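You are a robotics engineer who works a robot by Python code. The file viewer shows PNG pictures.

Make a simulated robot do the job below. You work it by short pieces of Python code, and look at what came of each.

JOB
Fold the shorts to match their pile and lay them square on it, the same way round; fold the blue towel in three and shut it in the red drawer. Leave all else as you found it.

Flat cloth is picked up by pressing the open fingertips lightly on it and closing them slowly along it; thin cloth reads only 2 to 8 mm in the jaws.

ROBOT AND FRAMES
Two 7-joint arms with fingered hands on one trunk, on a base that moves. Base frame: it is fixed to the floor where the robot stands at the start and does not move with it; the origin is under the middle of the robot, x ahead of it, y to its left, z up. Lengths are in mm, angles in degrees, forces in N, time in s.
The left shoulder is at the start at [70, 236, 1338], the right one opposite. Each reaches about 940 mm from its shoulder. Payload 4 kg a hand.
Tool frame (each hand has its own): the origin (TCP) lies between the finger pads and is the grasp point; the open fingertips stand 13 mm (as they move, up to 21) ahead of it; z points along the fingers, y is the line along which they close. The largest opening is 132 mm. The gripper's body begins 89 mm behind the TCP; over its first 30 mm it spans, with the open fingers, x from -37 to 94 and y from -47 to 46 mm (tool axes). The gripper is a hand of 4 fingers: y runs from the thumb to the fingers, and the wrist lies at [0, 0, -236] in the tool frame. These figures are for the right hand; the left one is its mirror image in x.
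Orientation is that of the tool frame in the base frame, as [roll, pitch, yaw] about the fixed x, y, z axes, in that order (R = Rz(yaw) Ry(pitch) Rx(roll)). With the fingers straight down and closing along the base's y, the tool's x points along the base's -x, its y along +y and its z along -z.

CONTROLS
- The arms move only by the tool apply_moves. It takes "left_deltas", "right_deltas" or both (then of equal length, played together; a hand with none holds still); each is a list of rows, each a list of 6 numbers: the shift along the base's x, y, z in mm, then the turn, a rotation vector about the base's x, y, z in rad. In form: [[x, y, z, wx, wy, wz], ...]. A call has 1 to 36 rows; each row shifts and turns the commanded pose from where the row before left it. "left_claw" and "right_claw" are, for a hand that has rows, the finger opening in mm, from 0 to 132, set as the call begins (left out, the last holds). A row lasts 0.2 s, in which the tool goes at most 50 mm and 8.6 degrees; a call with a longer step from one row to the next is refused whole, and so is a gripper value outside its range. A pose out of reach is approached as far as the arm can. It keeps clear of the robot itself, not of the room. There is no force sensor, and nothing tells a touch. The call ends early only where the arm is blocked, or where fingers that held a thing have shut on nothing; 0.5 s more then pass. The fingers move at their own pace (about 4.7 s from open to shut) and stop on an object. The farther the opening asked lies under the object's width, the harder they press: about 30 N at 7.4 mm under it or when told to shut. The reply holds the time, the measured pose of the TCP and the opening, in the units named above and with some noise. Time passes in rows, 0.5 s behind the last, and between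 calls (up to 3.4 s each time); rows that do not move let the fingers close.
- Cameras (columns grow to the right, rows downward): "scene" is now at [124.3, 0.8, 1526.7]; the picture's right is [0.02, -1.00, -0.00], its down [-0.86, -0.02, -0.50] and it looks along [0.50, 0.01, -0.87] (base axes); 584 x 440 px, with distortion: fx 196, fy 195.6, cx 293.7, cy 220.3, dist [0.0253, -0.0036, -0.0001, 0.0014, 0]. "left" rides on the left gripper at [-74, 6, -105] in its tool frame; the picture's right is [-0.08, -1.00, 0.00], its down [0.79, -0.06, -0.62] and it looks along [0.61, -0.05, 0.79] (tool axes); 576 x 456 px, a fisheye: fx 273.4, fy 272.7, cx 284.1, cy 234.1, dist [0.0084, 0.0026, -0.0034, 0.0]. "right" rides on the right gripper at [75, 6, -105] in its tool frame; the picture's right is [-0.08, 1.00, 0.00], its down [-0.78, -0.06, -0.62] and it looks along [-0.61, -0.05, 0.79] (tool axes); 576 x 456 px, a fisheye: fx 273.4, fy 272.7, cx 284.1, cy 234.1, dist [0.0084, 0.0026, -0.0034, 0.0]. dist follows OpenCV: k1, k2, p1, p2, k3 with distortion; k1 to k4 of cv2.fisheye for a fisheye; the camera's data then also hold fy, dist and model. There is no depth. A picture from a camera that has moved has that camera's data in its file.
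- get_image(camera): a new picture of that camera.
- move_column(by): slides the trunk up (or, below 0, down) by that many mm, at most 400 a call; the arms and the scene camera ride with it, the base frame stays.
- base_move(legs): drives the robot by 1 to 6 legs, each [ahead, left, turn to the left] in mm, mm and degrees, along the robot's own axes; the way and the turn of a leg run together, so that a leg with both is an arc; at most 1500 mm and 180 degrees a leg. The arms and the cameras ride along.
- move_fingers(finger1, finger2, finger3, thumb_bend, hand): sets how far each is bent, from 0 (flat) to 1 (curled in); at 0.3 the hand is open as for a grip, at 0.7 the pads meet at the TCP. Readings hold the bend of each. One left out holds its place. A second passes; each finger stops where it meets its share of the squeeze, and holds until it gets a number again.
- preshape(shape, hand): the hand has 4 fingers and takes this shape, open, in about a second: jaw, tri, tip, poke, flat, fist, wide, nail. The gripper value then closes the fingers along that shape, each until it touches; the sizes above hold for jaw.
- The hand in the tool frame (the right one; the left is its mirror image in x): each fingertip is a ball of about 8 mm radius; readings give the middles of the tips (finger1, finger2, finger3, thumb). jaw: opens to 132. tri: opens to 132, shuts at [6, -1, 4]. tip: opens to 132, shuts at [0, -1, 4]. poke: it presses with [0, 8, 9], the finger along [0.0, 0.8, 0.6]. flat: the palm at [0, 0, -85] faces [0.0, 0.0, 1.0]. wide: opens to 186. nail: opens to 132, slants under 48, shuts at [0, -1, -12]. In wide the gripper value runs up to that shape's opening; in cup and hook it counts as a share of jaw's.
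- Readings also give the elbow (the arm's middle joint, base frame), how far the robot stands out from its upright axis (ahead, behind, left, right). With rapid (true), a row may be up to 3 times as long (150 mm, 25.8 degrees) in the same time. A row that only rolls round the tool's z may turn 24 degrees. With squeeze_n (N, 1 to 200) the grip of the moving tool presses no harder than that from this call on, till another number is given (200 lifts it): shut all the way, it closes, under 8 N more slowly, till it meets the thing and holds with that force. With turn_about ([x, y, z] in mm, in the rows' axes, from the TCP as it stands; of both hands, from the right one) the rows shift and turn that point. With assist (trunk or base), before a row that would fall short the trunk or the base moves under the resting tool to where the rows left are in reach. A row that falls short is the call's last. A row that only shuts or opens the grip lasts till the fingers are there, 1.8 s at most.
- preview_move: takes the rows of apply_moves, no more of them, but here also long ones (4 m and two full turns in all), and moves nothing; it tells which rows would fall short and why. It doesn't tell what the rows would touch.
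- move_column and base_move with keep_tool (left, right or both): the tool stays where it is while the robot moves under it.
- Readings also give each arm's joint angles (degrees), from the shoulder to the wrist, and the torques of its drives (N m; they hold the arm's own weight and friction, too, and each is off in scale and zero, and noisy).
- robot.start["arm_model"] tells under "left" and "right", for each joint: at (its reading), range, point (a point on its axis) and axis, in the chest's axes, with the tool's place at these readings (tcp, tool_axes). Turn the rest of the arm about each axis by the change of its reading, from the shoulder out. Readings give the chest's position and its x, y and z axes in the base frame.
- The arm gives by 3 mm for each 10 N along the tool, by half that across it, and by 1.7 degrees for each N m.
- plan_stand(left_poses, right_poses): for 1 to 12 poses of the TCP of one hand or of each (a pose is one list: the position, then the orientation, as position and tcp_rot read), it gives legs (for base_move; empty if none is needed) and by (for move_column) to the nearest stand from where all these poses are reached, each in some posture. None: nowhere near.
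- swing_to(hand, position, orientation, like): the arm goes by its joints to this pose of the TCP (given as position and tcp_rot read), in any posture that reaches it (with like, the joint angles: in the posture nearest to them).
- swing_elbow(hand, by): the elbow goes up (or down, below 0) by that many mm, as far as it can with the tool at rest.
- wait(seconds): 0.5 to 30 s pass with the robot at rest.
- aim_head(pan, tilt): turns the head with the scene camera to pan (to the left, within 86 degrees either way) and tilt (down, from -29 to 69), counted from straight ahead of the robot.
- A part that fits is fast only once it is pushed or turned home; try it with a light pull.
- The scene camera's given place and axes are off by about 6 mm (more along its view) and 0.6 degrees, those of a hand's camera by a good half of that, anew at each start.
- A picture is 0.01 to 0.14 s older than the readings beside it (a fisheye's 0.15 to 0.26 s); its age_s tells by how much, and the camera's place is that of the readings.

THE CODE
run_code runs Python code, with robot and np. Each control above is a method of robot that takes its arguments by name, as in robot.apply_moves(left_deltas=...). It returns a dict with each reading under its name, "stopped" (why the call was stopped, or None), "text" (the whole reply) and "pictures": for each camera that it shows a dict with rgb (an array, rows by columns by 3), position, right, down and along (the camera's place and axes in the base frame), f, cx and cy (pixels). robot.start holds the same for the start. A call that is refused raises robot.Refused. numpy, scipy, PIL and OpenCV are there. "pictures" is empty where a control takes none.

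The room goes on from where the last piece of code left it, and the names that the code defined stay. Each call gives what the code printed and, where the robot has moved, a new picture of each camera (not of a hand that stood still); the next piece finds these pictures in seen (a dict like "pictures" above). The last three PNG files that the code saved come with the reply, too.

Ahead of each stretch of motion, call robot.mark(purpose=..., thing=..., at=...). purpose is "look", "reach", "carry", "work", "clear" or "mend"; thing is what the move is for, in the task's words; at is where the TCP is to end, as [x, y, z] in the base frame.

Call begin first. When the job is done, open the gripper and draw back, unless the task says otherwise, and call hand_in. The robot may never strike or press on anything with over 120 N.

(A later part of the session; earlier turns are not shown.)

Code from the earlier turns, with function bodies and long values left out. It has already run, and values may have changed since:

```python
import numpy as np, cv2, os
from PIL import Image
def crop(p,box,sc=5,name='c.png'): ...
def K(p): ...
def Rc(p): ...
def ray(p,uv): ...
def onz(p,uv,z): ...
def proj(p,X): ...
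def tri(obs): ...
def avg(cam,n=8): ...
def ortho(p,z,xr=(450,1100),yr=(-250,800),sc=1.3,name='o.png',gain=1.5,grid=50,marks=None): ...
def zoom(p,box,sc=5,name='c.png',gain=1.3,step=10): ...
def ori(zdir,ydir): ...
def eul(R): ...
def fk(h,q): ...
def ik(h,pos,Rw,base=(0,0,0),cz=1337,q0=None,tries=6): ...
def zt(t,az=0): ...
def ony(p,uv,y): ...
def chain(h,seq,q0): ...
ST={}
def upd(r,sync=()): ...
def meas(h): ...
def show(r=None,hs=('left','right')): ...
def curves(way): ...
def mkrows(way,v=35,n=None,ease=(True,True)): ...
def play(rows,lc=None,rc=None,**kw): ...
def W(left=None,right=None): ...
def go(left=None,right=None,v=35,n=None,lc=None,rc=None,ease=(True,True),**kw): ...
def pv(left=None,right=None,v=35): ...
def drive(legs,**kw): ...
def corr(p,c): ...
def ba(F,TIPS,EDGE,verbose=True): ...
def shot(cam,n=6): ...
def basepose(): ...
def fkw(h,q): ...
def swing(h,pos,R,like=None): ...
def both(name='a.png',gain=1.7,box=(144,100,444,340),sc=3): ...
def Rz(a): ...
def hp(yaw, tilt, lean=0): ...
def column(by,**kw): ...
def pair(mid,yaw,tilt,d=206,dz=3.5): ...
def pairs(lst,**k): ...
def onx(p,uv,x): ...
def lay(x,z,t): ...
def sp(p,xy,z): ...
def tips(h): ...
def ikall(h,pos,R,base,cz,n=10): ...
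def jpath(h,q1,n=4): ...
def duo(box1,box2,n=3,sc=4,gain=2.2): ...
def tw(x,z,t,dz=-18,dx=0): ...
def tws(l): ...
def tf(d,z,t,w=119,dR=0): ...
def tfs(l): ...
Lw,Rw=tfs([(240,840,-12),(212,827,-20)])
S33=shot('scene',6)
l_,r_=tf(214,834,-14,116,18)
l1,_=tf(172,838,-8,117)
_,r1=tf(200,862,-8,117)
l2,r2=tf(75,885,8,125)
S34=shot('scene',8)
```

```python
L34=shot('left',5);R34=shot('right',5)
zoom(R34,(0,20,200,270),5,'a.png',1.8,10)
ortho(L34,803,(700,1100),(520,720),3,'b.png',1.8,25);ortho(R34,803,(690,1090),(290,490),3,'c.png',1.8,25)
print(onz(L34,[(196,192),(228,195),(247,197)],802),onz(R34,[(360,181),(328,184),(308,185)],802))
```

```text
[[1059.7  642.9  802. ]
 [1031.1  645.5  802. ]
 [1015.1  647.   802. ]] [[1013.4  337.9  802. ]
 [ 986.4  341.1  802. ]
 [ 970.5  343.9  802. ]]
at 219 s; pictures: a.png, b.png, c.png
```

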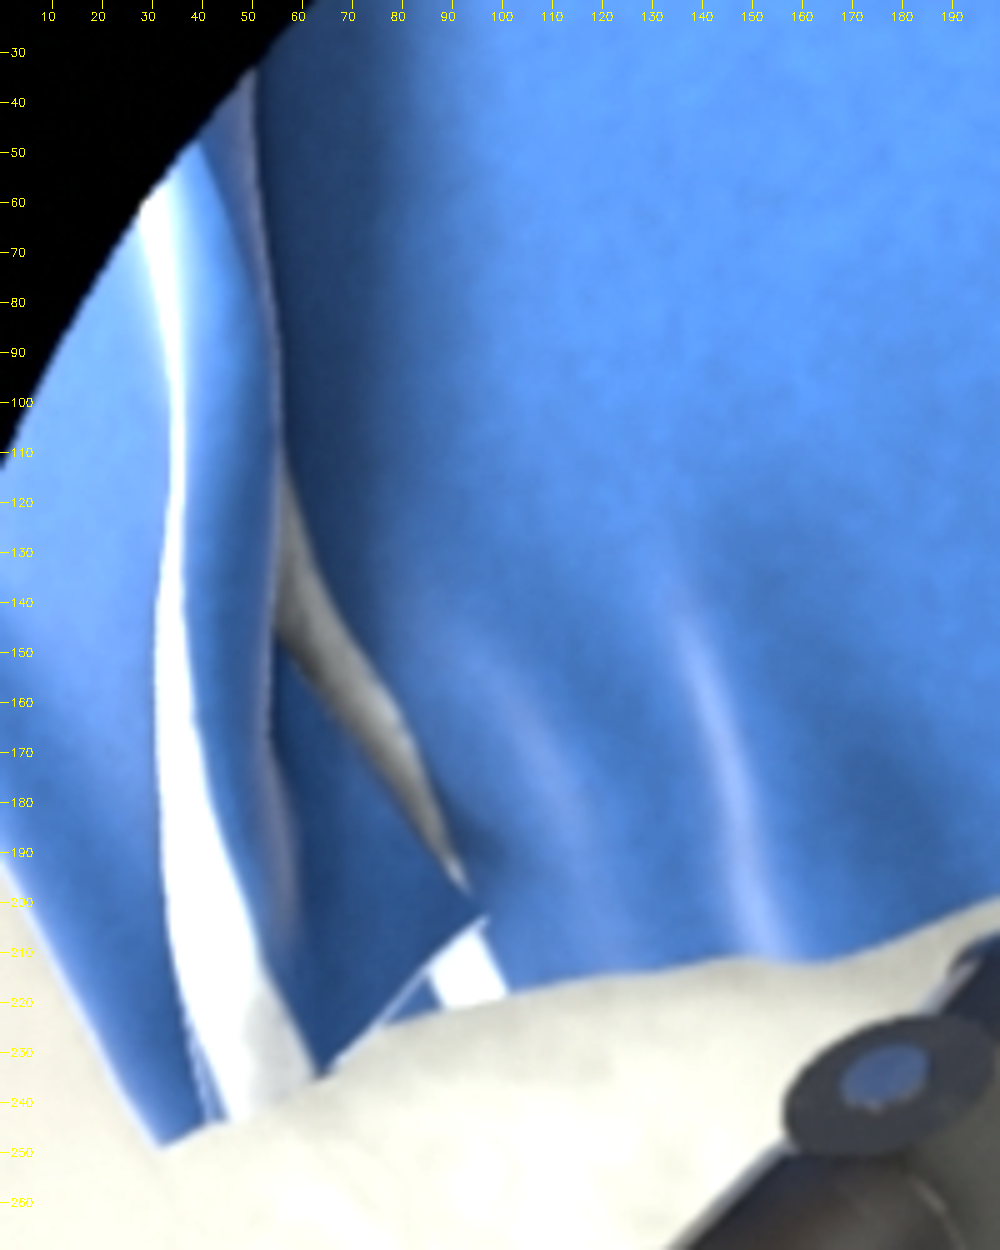

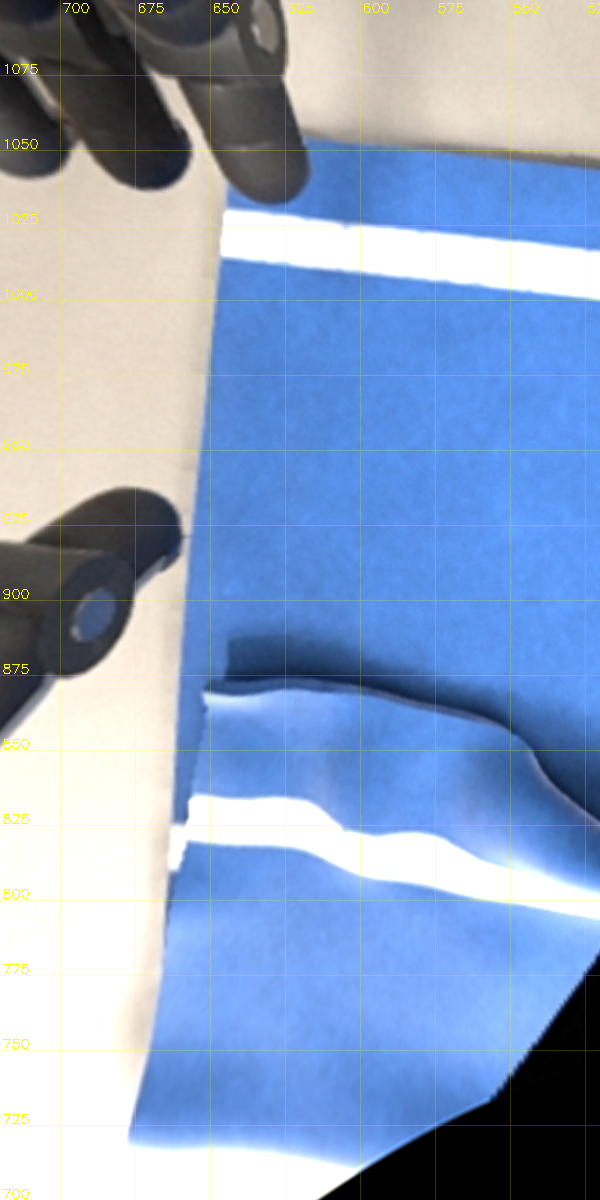

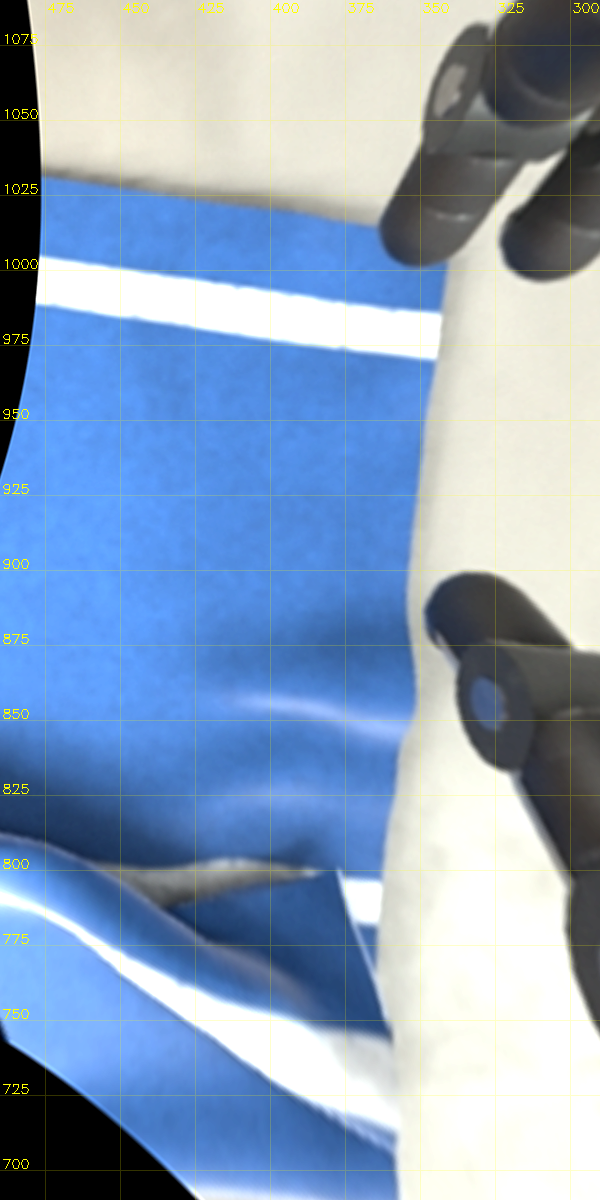

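```python
show()
```

```text
t 219.3 stopped None base [390.2, 505.9, 0.3] chest 1458.4
left [972.8 618.3 885.8] cmd [974.1 620.1 885. ] z [0.14, -0.01, -0.99] y [0.98, -0.11, 0.14] open 55.7 q [62.0, 19.0, -91.0, 66.0, -62.0, -24.0, 124.0] tips [[-22.0, 37.0, 5.0], [-0.0, 36.0, 4.0], [23.0, 35.0, 5.0], [-0.0, -37.0, 2.0]]
right [944.4 371.5 885.3] cmd [945.9 371.9 885. ] z [0.14, -0.02, -0.99] y [0.98, -0.11, 0.14] open 55.4 q [14.0, -5.0, -19.0, 79.0, 49.0, -85.0, -22.0] tips [[24.0, 35.0, 5.0], [-0.0, 36.0, 5.0], [-23.0, 36.0, 5.0], [1.0, -38.0, 4.0]]
at 219 s; pictures: none, as the robot has not moved
```

```python
pS=shot('scene',6);pL=shot('left',4);pR=shot('right',4)
ortho(pS,800,xr=(620,1150),yr=(250,750),sc=1.8,name='o.png',gain=1.5)
Image.fromarray(np.hstack([np.clip(p['rgb']*1.5,0,255).astype(np.uint8) for p in (pL,pR)])).resize((1728,684),Image.BICUBIC).save('a.png')
Image.fromarray(np.clip(pS['rgb']*1.3,0,255).astype(np.uint8)).resize((1168,880),Image.BICUBIC).save('s.png')
```

```text
at 219 s; pictures: o.png, a.png, s.png
```

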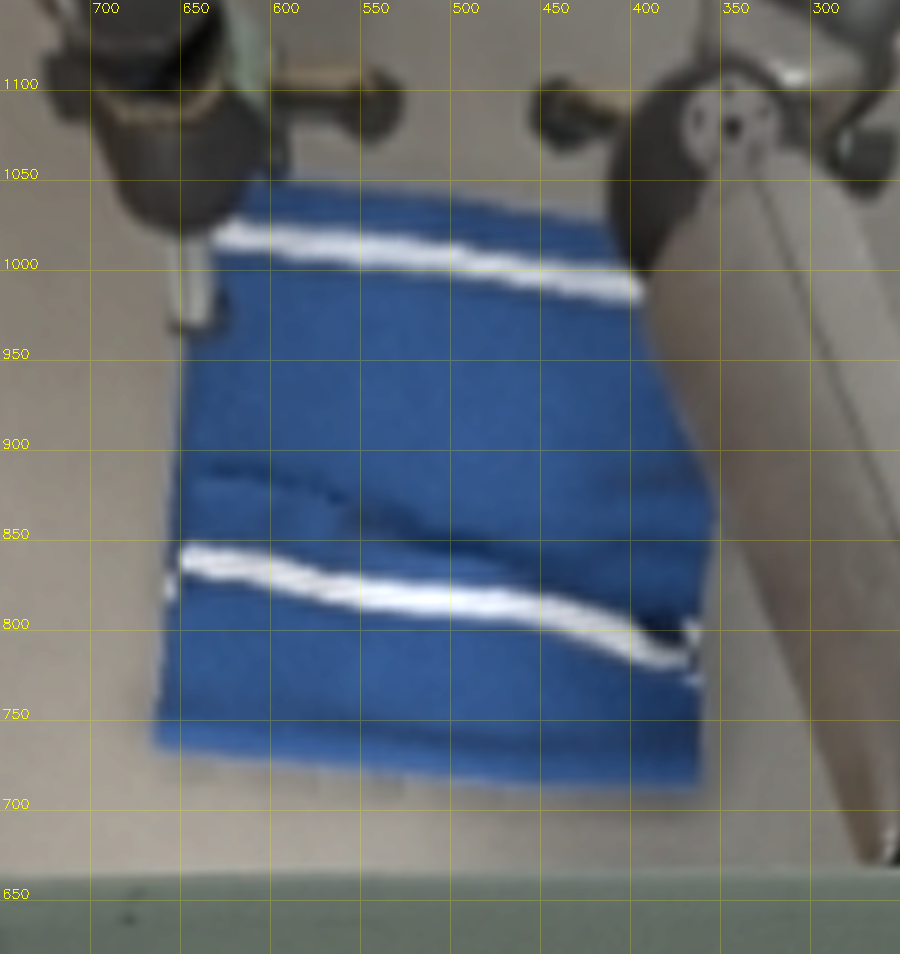

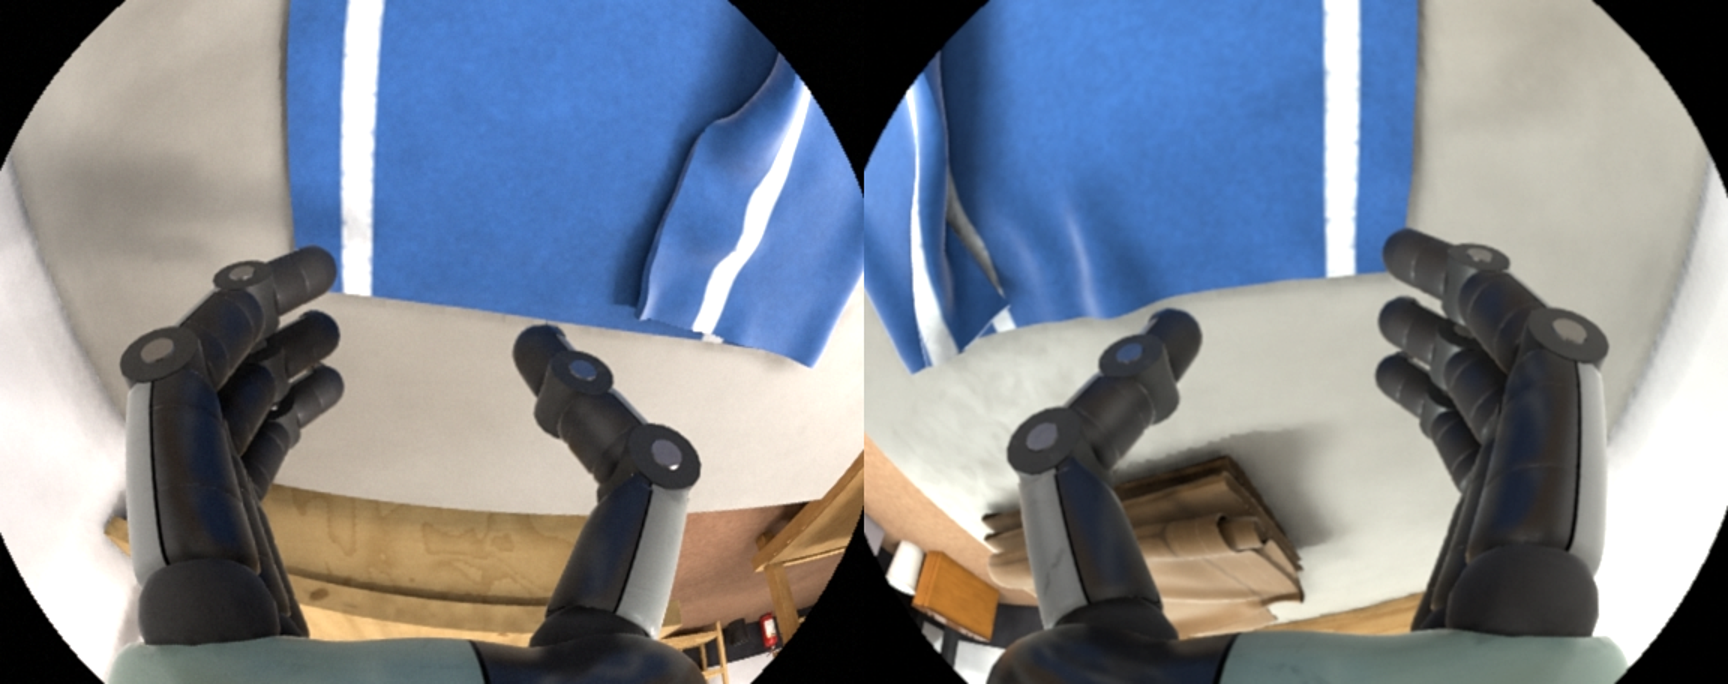

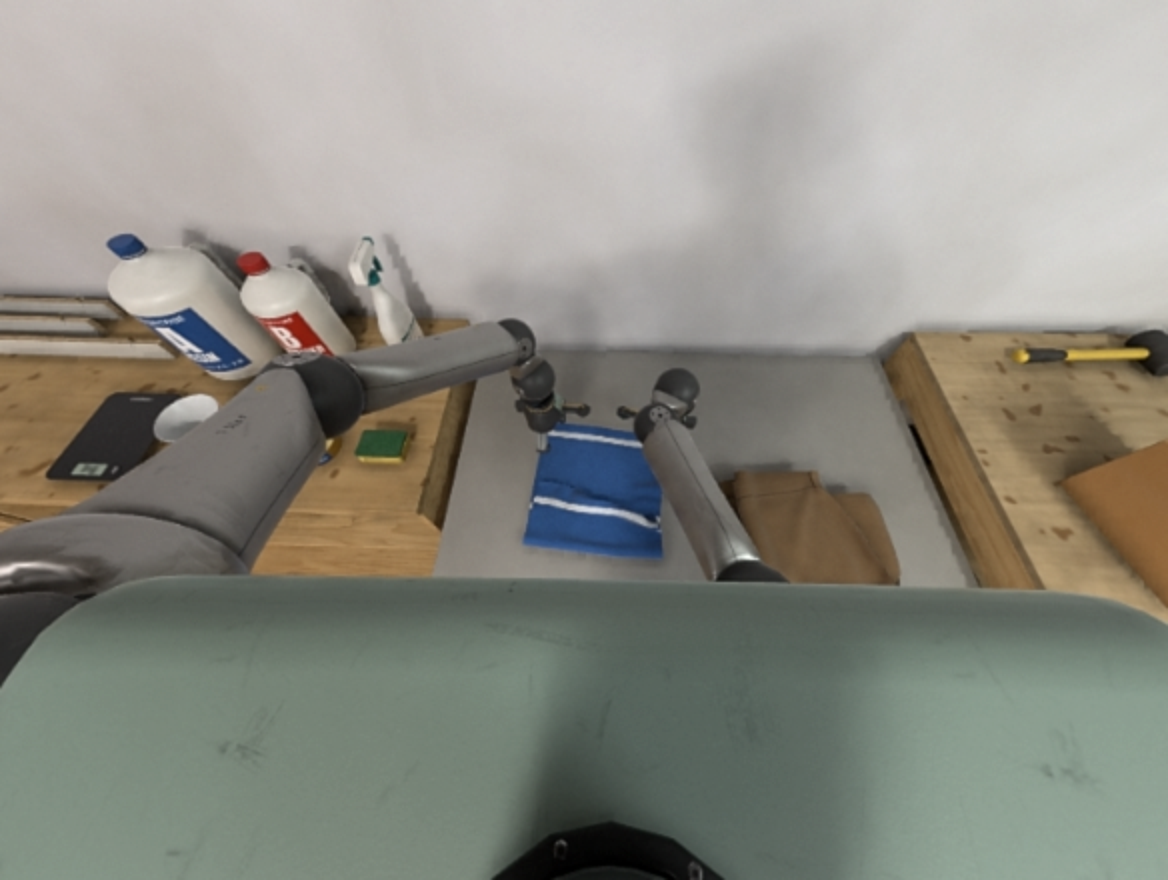

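```python
zoom(pR,(0,20,200,260),sc=4,name='a.png',gain=1.6,step=20)
zoom(pL,(400,20,576,260),sc=4,name='b.png',gain=1.6,step=20)
zoom(pS,(250,200,345,290),sc=9,name='c.png',gain=1.6,step=10)
```

```text
at 219 s; pictures: a.png, b.png, c.png
```

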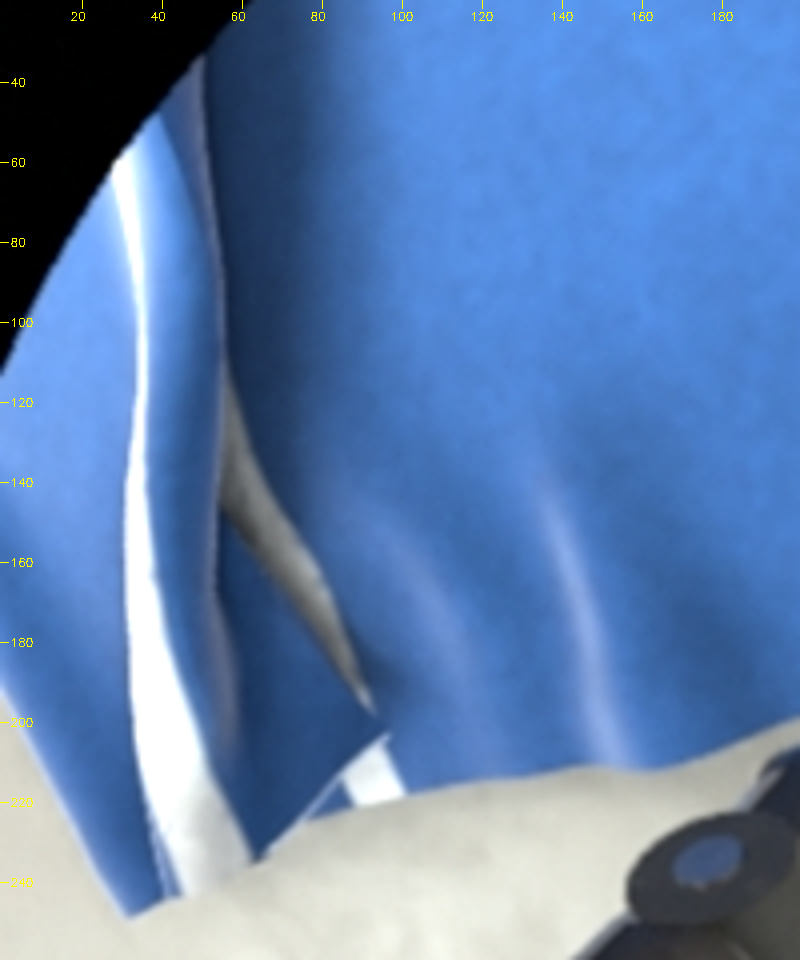

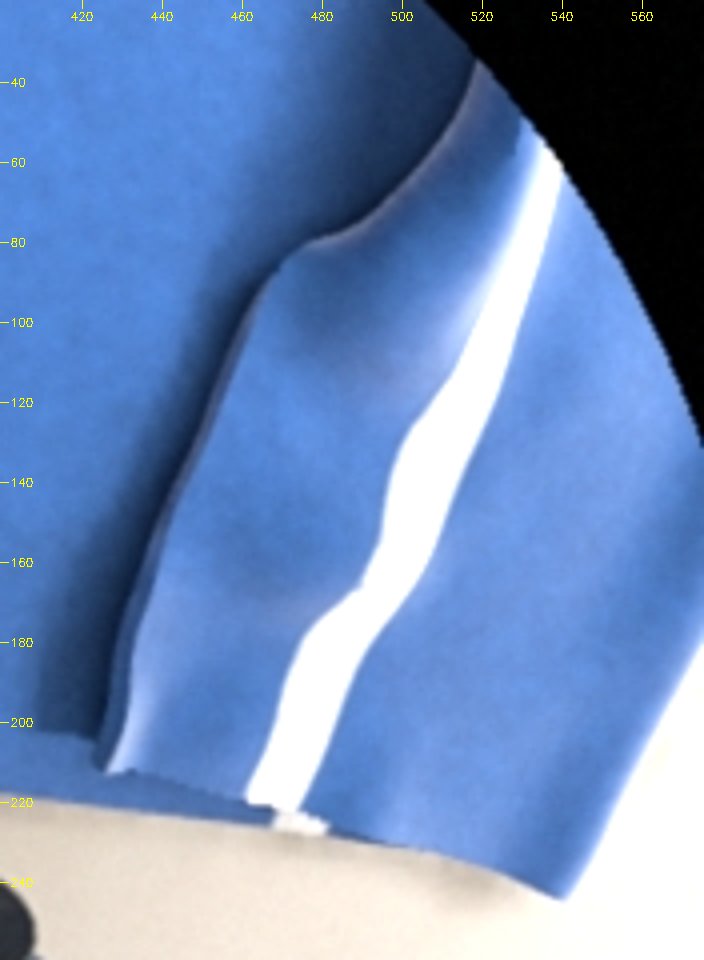

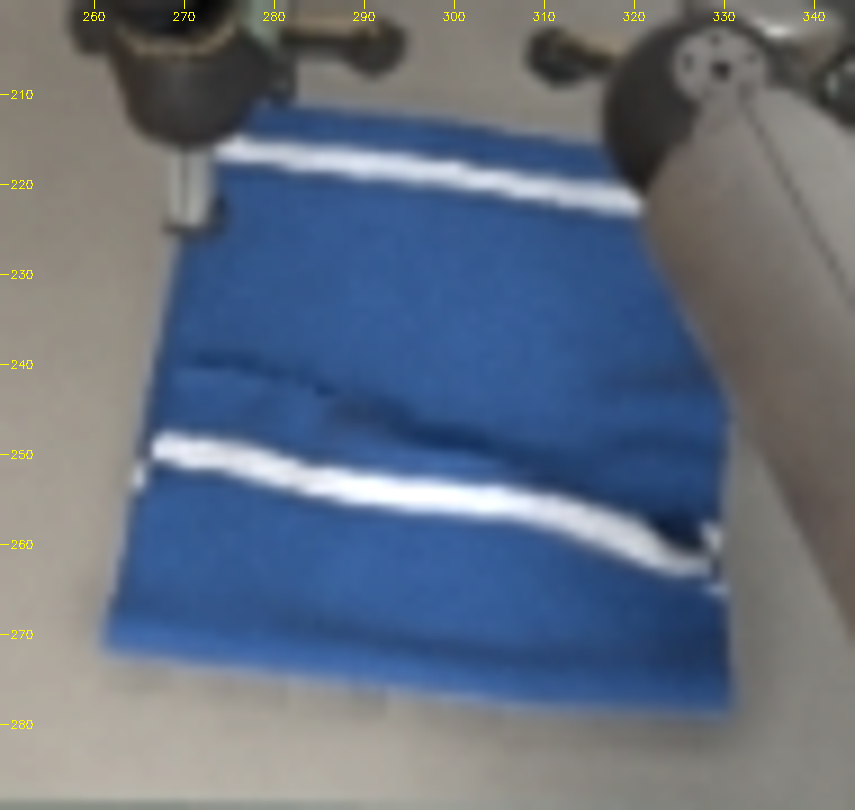

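```python
print('tip',onz(pR,[(96,203)],803))
print('stripe end mid',tri([(pR,(54,240)),(pS,(328,262.3))]))
for z in (815,825,835): print(z,onz(pR,[(63,234),(46,244),(55,146),(55,110),(50,35),(32,248)],z).round().tolist())
print('mid stripe right edge',onz(pR,[(100,218),(89,221)],800).round())
print('L edge', onz(pL,[(426,212),(461,218),(473,222),(540,245),(469,226),(482,228)],806).round())
print('far corner L',onz(pL,[(197,195),(228,196),(248,197)],800).round())
print('far R',onz(pR,[(308,185),(328,184)],800).round())
ortho(pR,800,xr=(680,1100),yr=(280,560),sc=2.2,name='a.png',gain=1.5)
ortho(pL,800,xr=(680,1100),yr=(440,720),sc=2.2,name='b.png',gain=1.5)
```

```text
tip [[799.7 377.7 803. ]]
stripe end mid (array([771.6, 376. , 840.5]), [array([0.1, 0.1]), array([-0.,  0.])])
815 [[757.0, 366.0, 815.0], [728.0, 363.0, 815.0], [798.0, 436.0, 815.0], [811.0, 460.0, 815.0], [827.0, 511.0, 815.0], [705.0, 364.0, 815.0]]
825 [[768.0, 371.0, 825.0], [741.0, 368.0, 825.0], [807.0, 437.0, 825.0], [819.0, 459.0, 825.0], [833.0, 507.0, 825.0], [719.0, 369.0, 825.0]]
835 [[779.0, 376.0, 835.0], [753.0, 372.0, 835.0], [815.0, 438.0, 835.0], [827.0, 458.0, 835.0], [840.0, 504.0, 835.0], [732.0, 374.0, 835.0]]
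mid stripe right edge [[793. 362. 800.]
 [780. 363. 800.]]
L edge [[871. 650. 806.]
 [837. 653. 806.]
 [823. 656. 806.]
 [724. 676. 806.]
 [826. 660. 806.]
 [811. 661. 806.]]
far corner L [[1060.  647.  800.]
 [1032.  648.  800.]
 [1015.  648.  800.]]
far R [[971. 343. 800.]
 [987. 340. 800.]]
at 219 s; pictures: a.png, b.png
```

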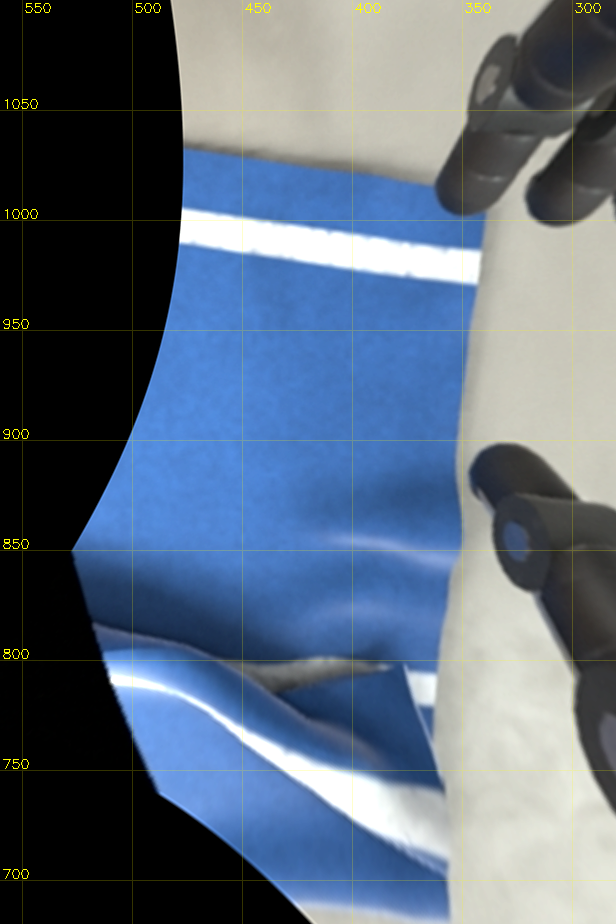

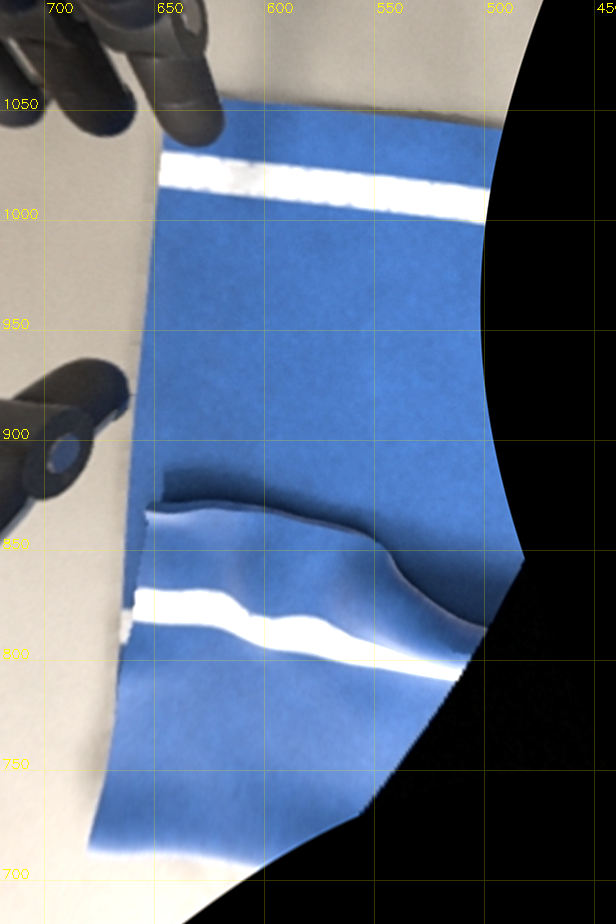

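```python
p0,R0=meas('right')
def on_tool_x(p,uv,x):
    o=R0.inv().apply(np.array(p['position'])-p0); d=R0.inv().apply(ray(p,[uv])[0])
    return (o+d*(x-o[0])/d[0]).round()
for n,uv,x in [('tip',(357,165),23),('dip',(409,171),31),('pip',(467,226),32),('ttip',(206,222),0),('tip j',(176,238),9),('tmp',(113,293),11)]:
    print(n,on_tool_x(pR,uv,x))
Rk=hp(-15,-22)
print(Rk.as_matrix().round(2))
def tcp_for_finger(f,R,yo=36): return np.array(f)-R.apply([0,yo,5])
a=tcp_for_finger((860,440,835),Rk);b=tcp_for_finger((838,444,813),Rk);c=tcp_for_finger((812,449,813),Rk)
print(a,b,c,'thumb',c+Rk.apply([0,-38,4]))
pv(right=[(a+[20,-10,20],Rk),(b,Rk),(c,Rk)])
print([j['range'] for j in robot.start['arm_model']['right']['joints']] if 'joints' in robot.start['arm_model']['right'] else robot.start['arm_model']['right'])
```

```text
tip [23. 36. 14.]
dip [ 31.  51. -10.]
pip [ 32.  54. -49.]
ttip [  0. -39.   7.]
tip j [  9. -45. -17.]
tmp [ 11. -60. -50.]
[[ 0.3  0.9 -0.4]
 [ 1.  -0.2  0.1]
 [ 0.  -0.4 -0.9]]
[829.6 448.2 853.1] [807.6 452.2 831.1] [781.6 457.2 831.1] thumb [746.1 466.7 841.6]
9 rows: right hand would fall short: row 7 (row 7: the arm would meet the robot's body; short by 24.0 mm and 0.0 degrees; another posture of the arm reaches the last pose; with assist the robot looks for a place from which the rows are in reach)
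right fingertips at the last pose, as now bent (base frame): [[817.0, 471.0, 813.0], [811.0, 449.0, 813.0], [805.0, 426.0, 813.0], [746.0, 466.0, 841.0]]
{'at': [65.3, 43.78, -100.8, 115.31, -71.5, -28.24, 69.06], 'range': [[-66.0, 170.0], [-23.0, 147.0], [-147.0, 147.0], [2.0, 144.0], [-84.0, 84.0], [-115.0, 115.0], [-172.0, 172.0]], 'point': [[66.1, -161.5, 0.6], [66.1, -234.7, 0.6], [134.5, -306.9, -30.6], [311.2, -452.9, -117.6], [395.4, -200.6, -211.0], [361.4, -187.4, -280.6], [361.9, -187.6, -335.6]], 'axis': [[0.0, -1.0, 0.0006], [-0.4151, -0.0005, -0.9098], [0.6568, -0.6921, -0.2993], [0.5257, 0.1357, 0.8398], [0.8249, -0.3226, -0.4642], [0.364, 0.9314, -0.0006], [0.0092, -0.0042, -0.9999]], 'slides': [False, False, False, False, False, False, False], 'tcp': [363.6, -188.4, -516.9], 'tool_axes': [[-0.9999, 0.0071, -0.0093], [0.0071, 1.0, -0.0042], [0.0092, -0.0042, -0.9999]]}
at 219 s; pictures: scene
```

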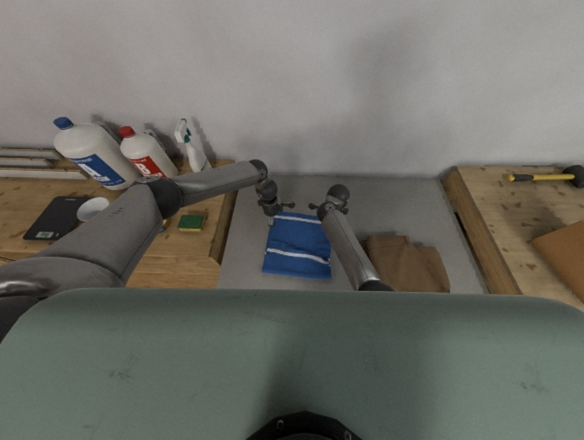

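```python
for yaw,t,ln,y in [(-15,-20,-8,440),(-6.5,-20,-8,440),(-15,-15,-5,435),(-15,-20,0,430),(0,-20,-10,440)]:
    Rk=hp(yaw,t,ln)
    a=tcp_for_finger((865,y-8,840),Rk);b=tcp_for_finger((838,y-4,815),Rk);c=tcp_for_finger((808,y,815),Rk)
    print(yaw,t,ln,c);pv(right=[(a+[20,-10,20],Rk),(b,Rk),(c,Rk)])
print(ST['right_elbow'] if 'right_elbow' in ST else [k for k in ST])
```

```text
-15 -20 -8 [776.8 447.6 832. ]
9 rows: right hand would fall short: row 6, 7 (row 6: the arm would meet the robot's body; short by 9.0 mm and 1.0 degrees; another posture of the arm reaches the last pose; with assist the robot looks for a place from which the rows are in reach)
right fingertips at the last pose, as now bent (base frame): [[814.0, 461.0, 818.0], [807.0, 440.0, 815.0], [800.0, 418.0, 812.0], [741.0, 457.0, 841.0]]
-6.5 -20 -8 [776.  442.9 832. ]
9 rows: right hand would fall short: row 7 (row 7: the arm would meet the robot's body; short by 29.0 mm and 0.0 degrees; another posture of the arm reaches the last pose; with assist the robot looks for a place from which the rows are in reach)
right fingertips at the last pose, as now bent (base frame): [[811.0, 462.0, 818.0], [807.0, 440.0, 815.0], [803.0, 417.0, 812.0], [739.0, 447.0, 841.0]]
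-15 -15 -5 [775.5 443.2 829.1]
8 rows: right hand would fall short: row 6 (row 6: the arm would meet the robot's body; short by 16.0 mm and 0.0 degrees; another posture of the arm reaches the last pose; with assist the robot looks for a place from which the rows are in reach)
right fingertips at the last pose, as now bent (base frame): [[813.0, 457.0, 817.0], [807.0, 435.0, 815.0], [801.0, 413.0, 813.0], [739.0, 453.0, 835.0]]
-15 -20 0 [777.  438.3 832. ]
9 rows: every row is in reach
right fingertips at the last pose, as now bent (base frame): [[813.0, 452.0, 815.0], [807.0, 430.0, 815.0], [801.0, 407.0, 815.0], [741.0, 447.0, 841.0]]
0 -20 -10 [775.9 439.1 831.9]
9 rows: right hand would fall short: row 7 (row 7: the arm would meet the robot's body; short by 26.0 mm and 0.0 degrees; another posture of the arm reaches the last pose; with assist the robot looks for a place from which the rows are in reach)
right fingertips at the last pose, as now bent (base frame): [[808.0, 462.0, 819.0], [807.0, 440.0, 815.0], [806.0, 417.0, 811.0], [739.0, 440.0, 841.0]]
[575.1, 315.1, 1131.0]
at 219 s; pictures: scene
```

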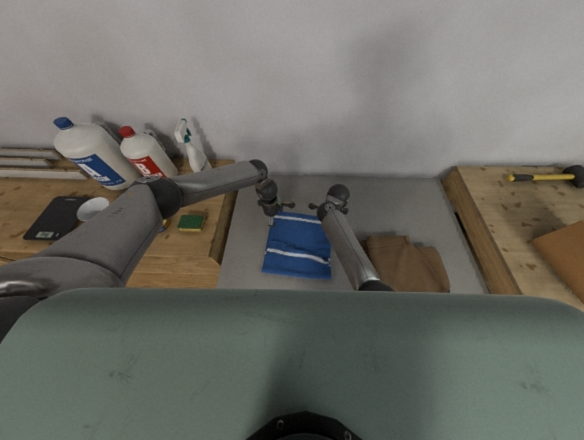

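```python
robot.mark(purpose='mend',thing='arched corner of the blue towel',at=[820,455,845])
upd(robot.swing_elbow(hand='right',by=45))
show(hs=('right',));print(ST['right_elbow'])
Rk=hp(-20,-20)
y=452
a=tcp_for_finger((875,y-18,835),Rk);b=tcp_for_finger((848,y-12,816),Rk);c=tcp_for_finger((812,y,815),Rk)
pv(right=[(a+[20,-10,20],Rk),(b,Rk),(c,Rk)])
```

```text
t 221.8 stopped None base [390.2, 505.9, 0.3] chest 1458.3
right [944.8 370.7 884.6] cmd [945.9 371.9 885. ] z [0.14, -0.02, -0.99] y [0.98, -0.11, 0.14] open 55.4 q [23.0, 8.0, -19.0, 74.0, -68.0, -78.0, 91.0] tips [[24.0, 35.0, 5.0], [-0.0, 36.0, 5.0], [-23.0, 36.0, 5.0], [1.0, -38.0, 4.0]]
[624.2, 231.1, 1152.0]
10 rows: every row is in reach
right fingertips at the last pose, as now bent (base frame): [[819.0, 473.0, 815.0], [811.0, 452.0, 815.0], [803.0, 430.0, 815.0], [747.0, 475.0, 841.0]]
at 222 s; pictures: scene
```

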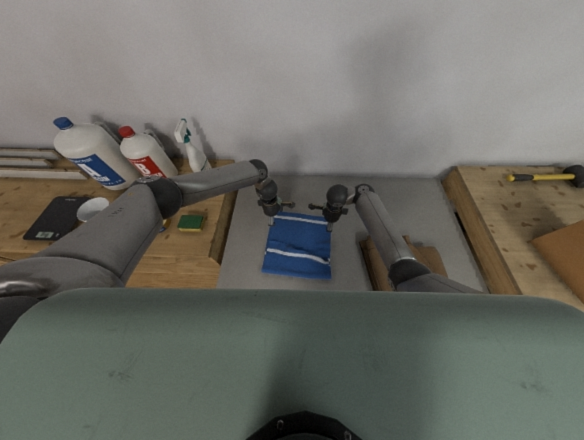

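```python
Rk=hp(-20,-24)
a=tcp_for_finger((885,y-20,842),Rk,39);b=tcp_for_finger((848,y-12,816),Rk,39);c=tcp_for_finger((812,y,815),Rk,39)
pv(right=[(a+[10,-10,10],Rk),(b,Rk),(c,Rk)])
robot.mark(purpose='mend',thing='arched corner of the blue towel',at=c.round().tolist())
go(right=[(a+[10,-10,10],Rk),(b,Rk)],v=30,rc=62)
show(hs=('right',))
pR=shot('right',3);pL=shot('left',3)
Image.fromarray(np.hstack([np.clip(p['rgb']*1.5,0,255).astype(np.uint8) for p in (pL,pR)])).resize((1728,684),Image.BICUBIC).save('a.png')
```

```text
10 rows: every row is in reach
right fingertips at the last pose, as now bent (base frame): [[816.0, 474.0, 816.0], [809.0, 453.0, 816.0], [801.0, 431.0, 816.0], [746.0, 475.0, 847.0]]
t 226.3 stopped None base [390.2, 505.9, 0.3] chest 1457.8
right [815.5 451.5 835.9] cmd [816.4 451.5 836.4] z [-0.38, 0.14, -0.91] y [0.86, -0.31, -0.41] open 61.1 q [57.0, 10.0, -95.0, 53.0, -73.0, 1.0, 151.0] tips [[22.0, 39.0, 6.0], [0.0, 39.0, 5.0], [-23.0, 39.0, 5.0], [-0.0, -41.0, 4.0]]
at 226 s; pictures: scene, right, a.png
```

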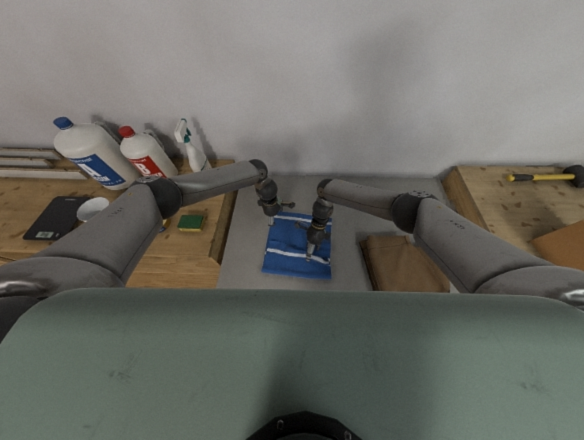

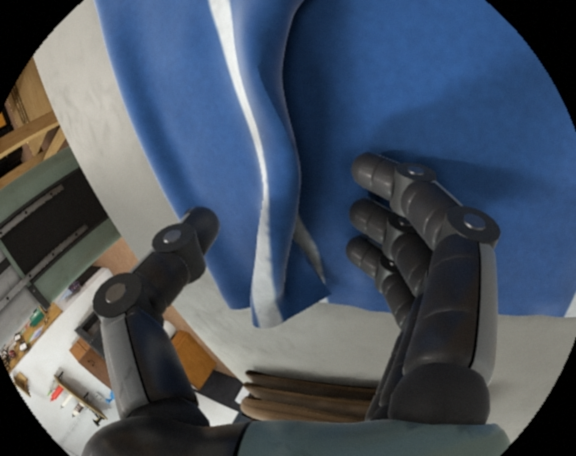

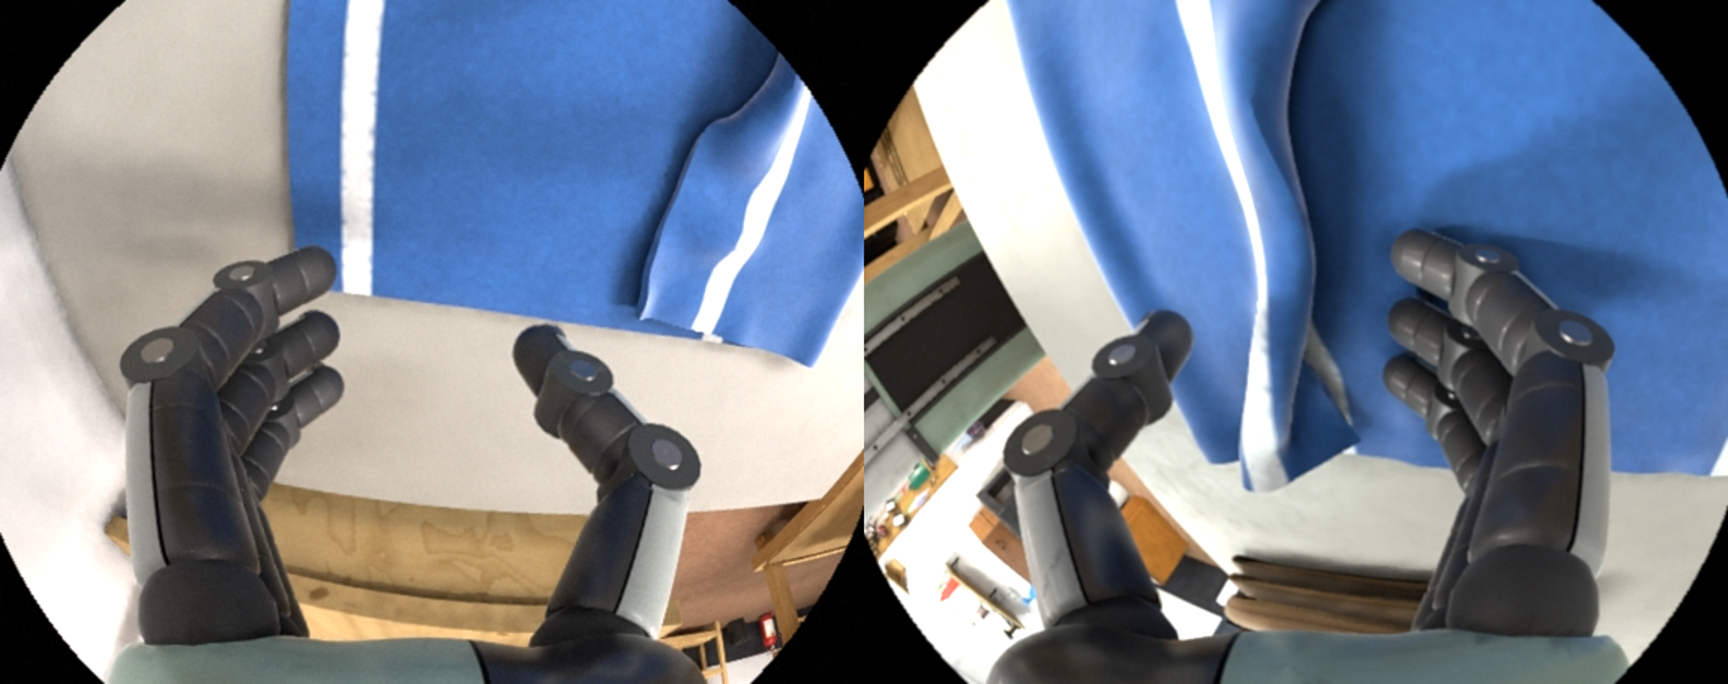

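```python
for z in (805,815,825,835): print(z,onz(pR,[(327,294),(296,215),(300,170),(295,140),(283,70),(295,10)],z).round().tolist())
zoom(pR,(200,100,420,340),sc=4,name='a.png',gain=1.8,step=20)
```

```text
805 [[803.0, 373.0, 805.0], [804.0, 440.0, 805.0], [818.0, 466.0, 805.0], [822.0, 482.0, 805.0], [830.0, 517.0, 805.0], [847.0, 542.0, 805.0]]
815 [[810.0, 384.0, 815.0], [811.0, 445.0, 815.0], [823.0, 469.0, 815.0], [827.0, 484.0, 815.0], [834.0, 516.0, 815.0], [850.0, 539.0, 815.0]]
825 [[816.0, 395.0, 825.0], [818.0, 450.0, 825.0], [829.0, 473.0, 825.0], [832.0, 486.0, 825.0], [839.0, 515.0, 825.0], [853.0, 536.0, 825.0]]
835 [[823.0, 405.0, 835.0], [824.0, 456.0, 835.0], [834.0, 476.0, 835.0], [837.0, 488.0, 835.0], [843.0, 514.0, 835.0], [856.0, 533.0, 835.0]]
at 226 s; pictures: a.png
```

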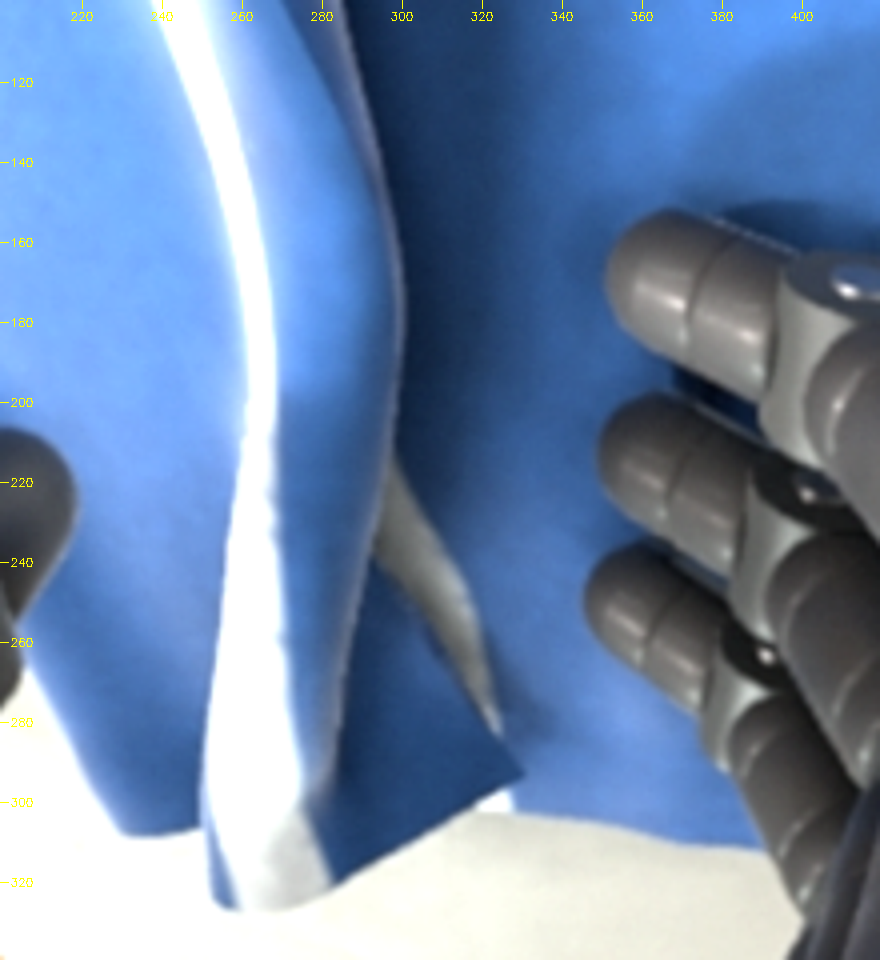

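```python
c=tcp_for_finger((816,455,816),Rk,39);print(c)
go(right=[(c,Rk)],n=3)
go(right=[(np.array([801,461,841]),Rk)],n=10,rc=0,squeeze_n=15)
show(hs=('right',))
```

```text
[784.4 466.5 836.4]
t 232.4 stopped None base [390.2, 505.9, 0.3] chest 1457.8
right [799.  461.1 840.6] cmd [801. 461. 841.] z [-0.38, 0.14, -0.91] y [0.86, -0.31, -0.41] open 0.0 q [56.0, 12.0, -93.0, 58.0, -73.0, -2.0, 154.0] tips [[24.0, -0.0, 3.0], [-0.0, 10.0, 7.0], [-23.0, -3.0, 3.0], [0.0, -10.0, 4.0]]
at 232 s; pictures: scene, right
```

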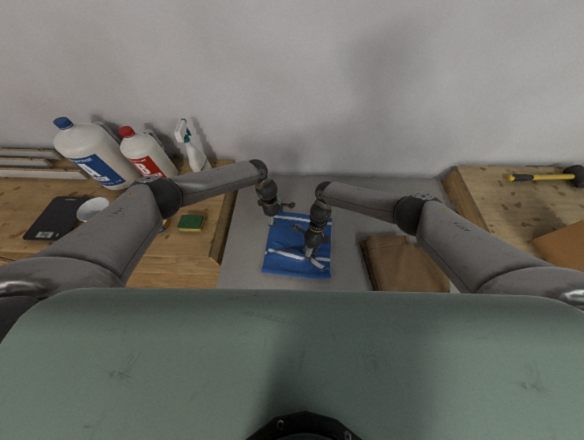

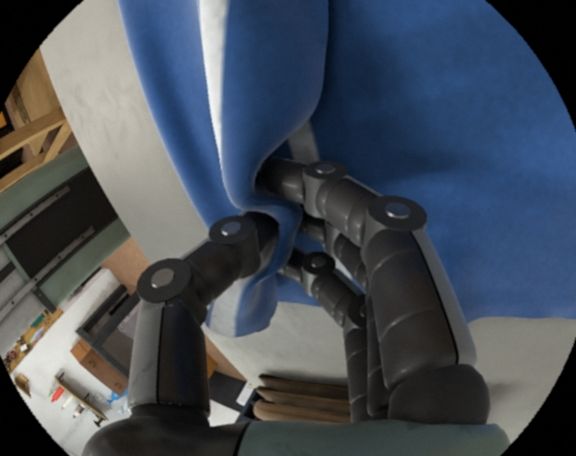

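```python
go(right=[(np.array([812,459,858]),hp(-14,-24)),(np.array([826,458,856]),hp(-8,-24))],n=5)
pR=shot('right',3);pS=shot('scene',4)
zoom(pR,(140,60,420,380),sc=3,name='a.png',gain=1.8,step=20)
ortho(pS,800,xr=(660,1100),yr=(280,720),sc=1.8,name='o.png',gain=1.5)
show(hs=('right',))
```

```text
t 234.2 stopped None base [390.2, 505.9, 0.3] chest 1458.0
right [824.5 458.  856.4] cmd [826. 458. 856.] z [-0.41, 0.06, -0.91] y [0.9, -0.13, -0.41] open 0.0 q [62.0, 5.0, -103.0, 50.0, -75.0, 8.0, 144.0] tips [[23.0, -1.0, 3.0], [-0.0, 10.0, 7.0], [-23.0, -3.0, 3.0], [0.0, -10.0, 4.0]]
at 234 s; pictures: scene, right, a.png, o.png
```

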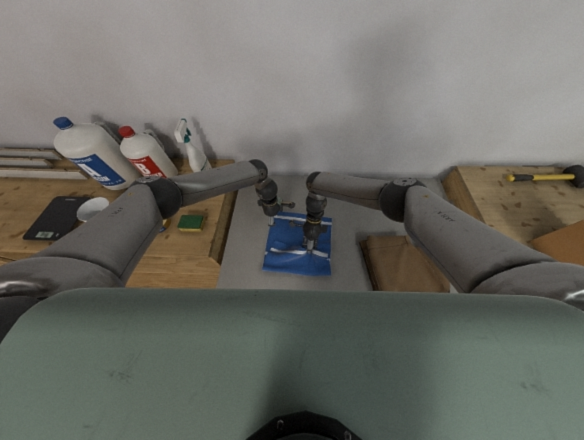

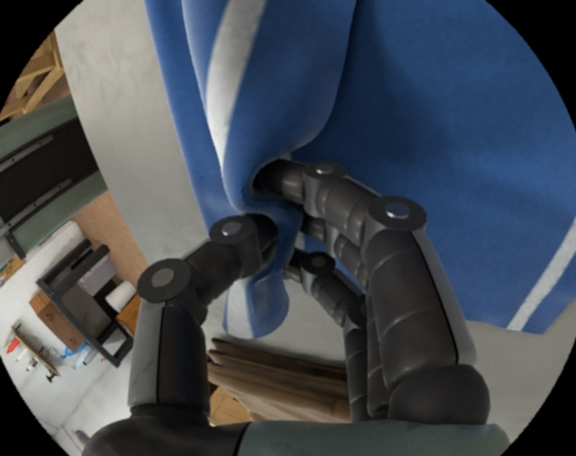

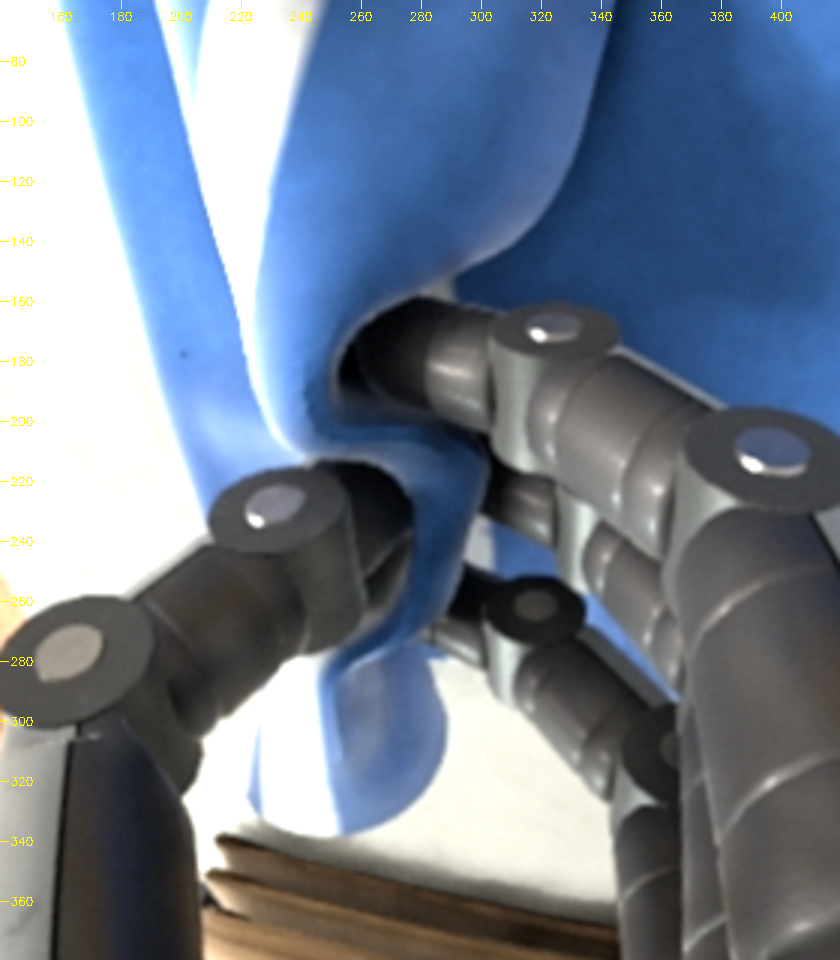

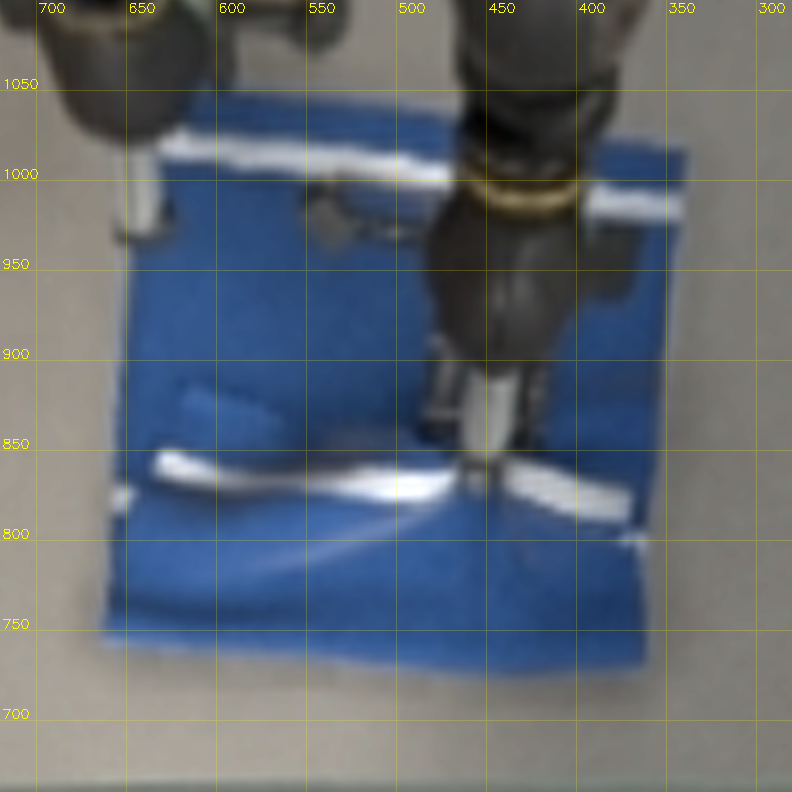

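```python
robot.mark(purpose='clear',thing='blue towel',at=[905,430,865])
go(right=[(np.array([826,462,852]),None)],n=4,rc=62,squeeze_n=30)
go(right=[(np.array([862,456,850]),None),(np.array([905,425,868]),hp(-6.5,-10))],v=22)
pR=shot('right',3);pS=shot('scene',4);pL=shot('left',3)
Image.fromarray(np.hstack([np.clip(p['rgb']*1.5,0,255).astype(np.uint8) for p in (pL,pR)])).resize((1728,684),Image.BICUBIC).save('a.png')
ortho(pS,800,xr=(660,1100),yr=(280,720),sc=1.8,name='o.png',gain=1.5)
show(hs=('right',))
```

```text
t 237.9 stopped None base [390.2, 505.9, 0.3] chest 1458.3
right [903.8 424.7 867.5] cmd [905. 425. 868.] z [-0.17, 0.01, -0.99] y [0.98, -0.12, -0.17] open 62.2 q [68.0, 10.0, -106.0, 56.0, -67.0, -0.0, 145.0] tips [[24.0, 40.0, 5.0], [0.0, 40.0, 5.0], [-23.0, 39.0, 5.0], [0.0, -42.0, 4.0]]
at 238 s; pictures: scene, right, a.png, o.png
```

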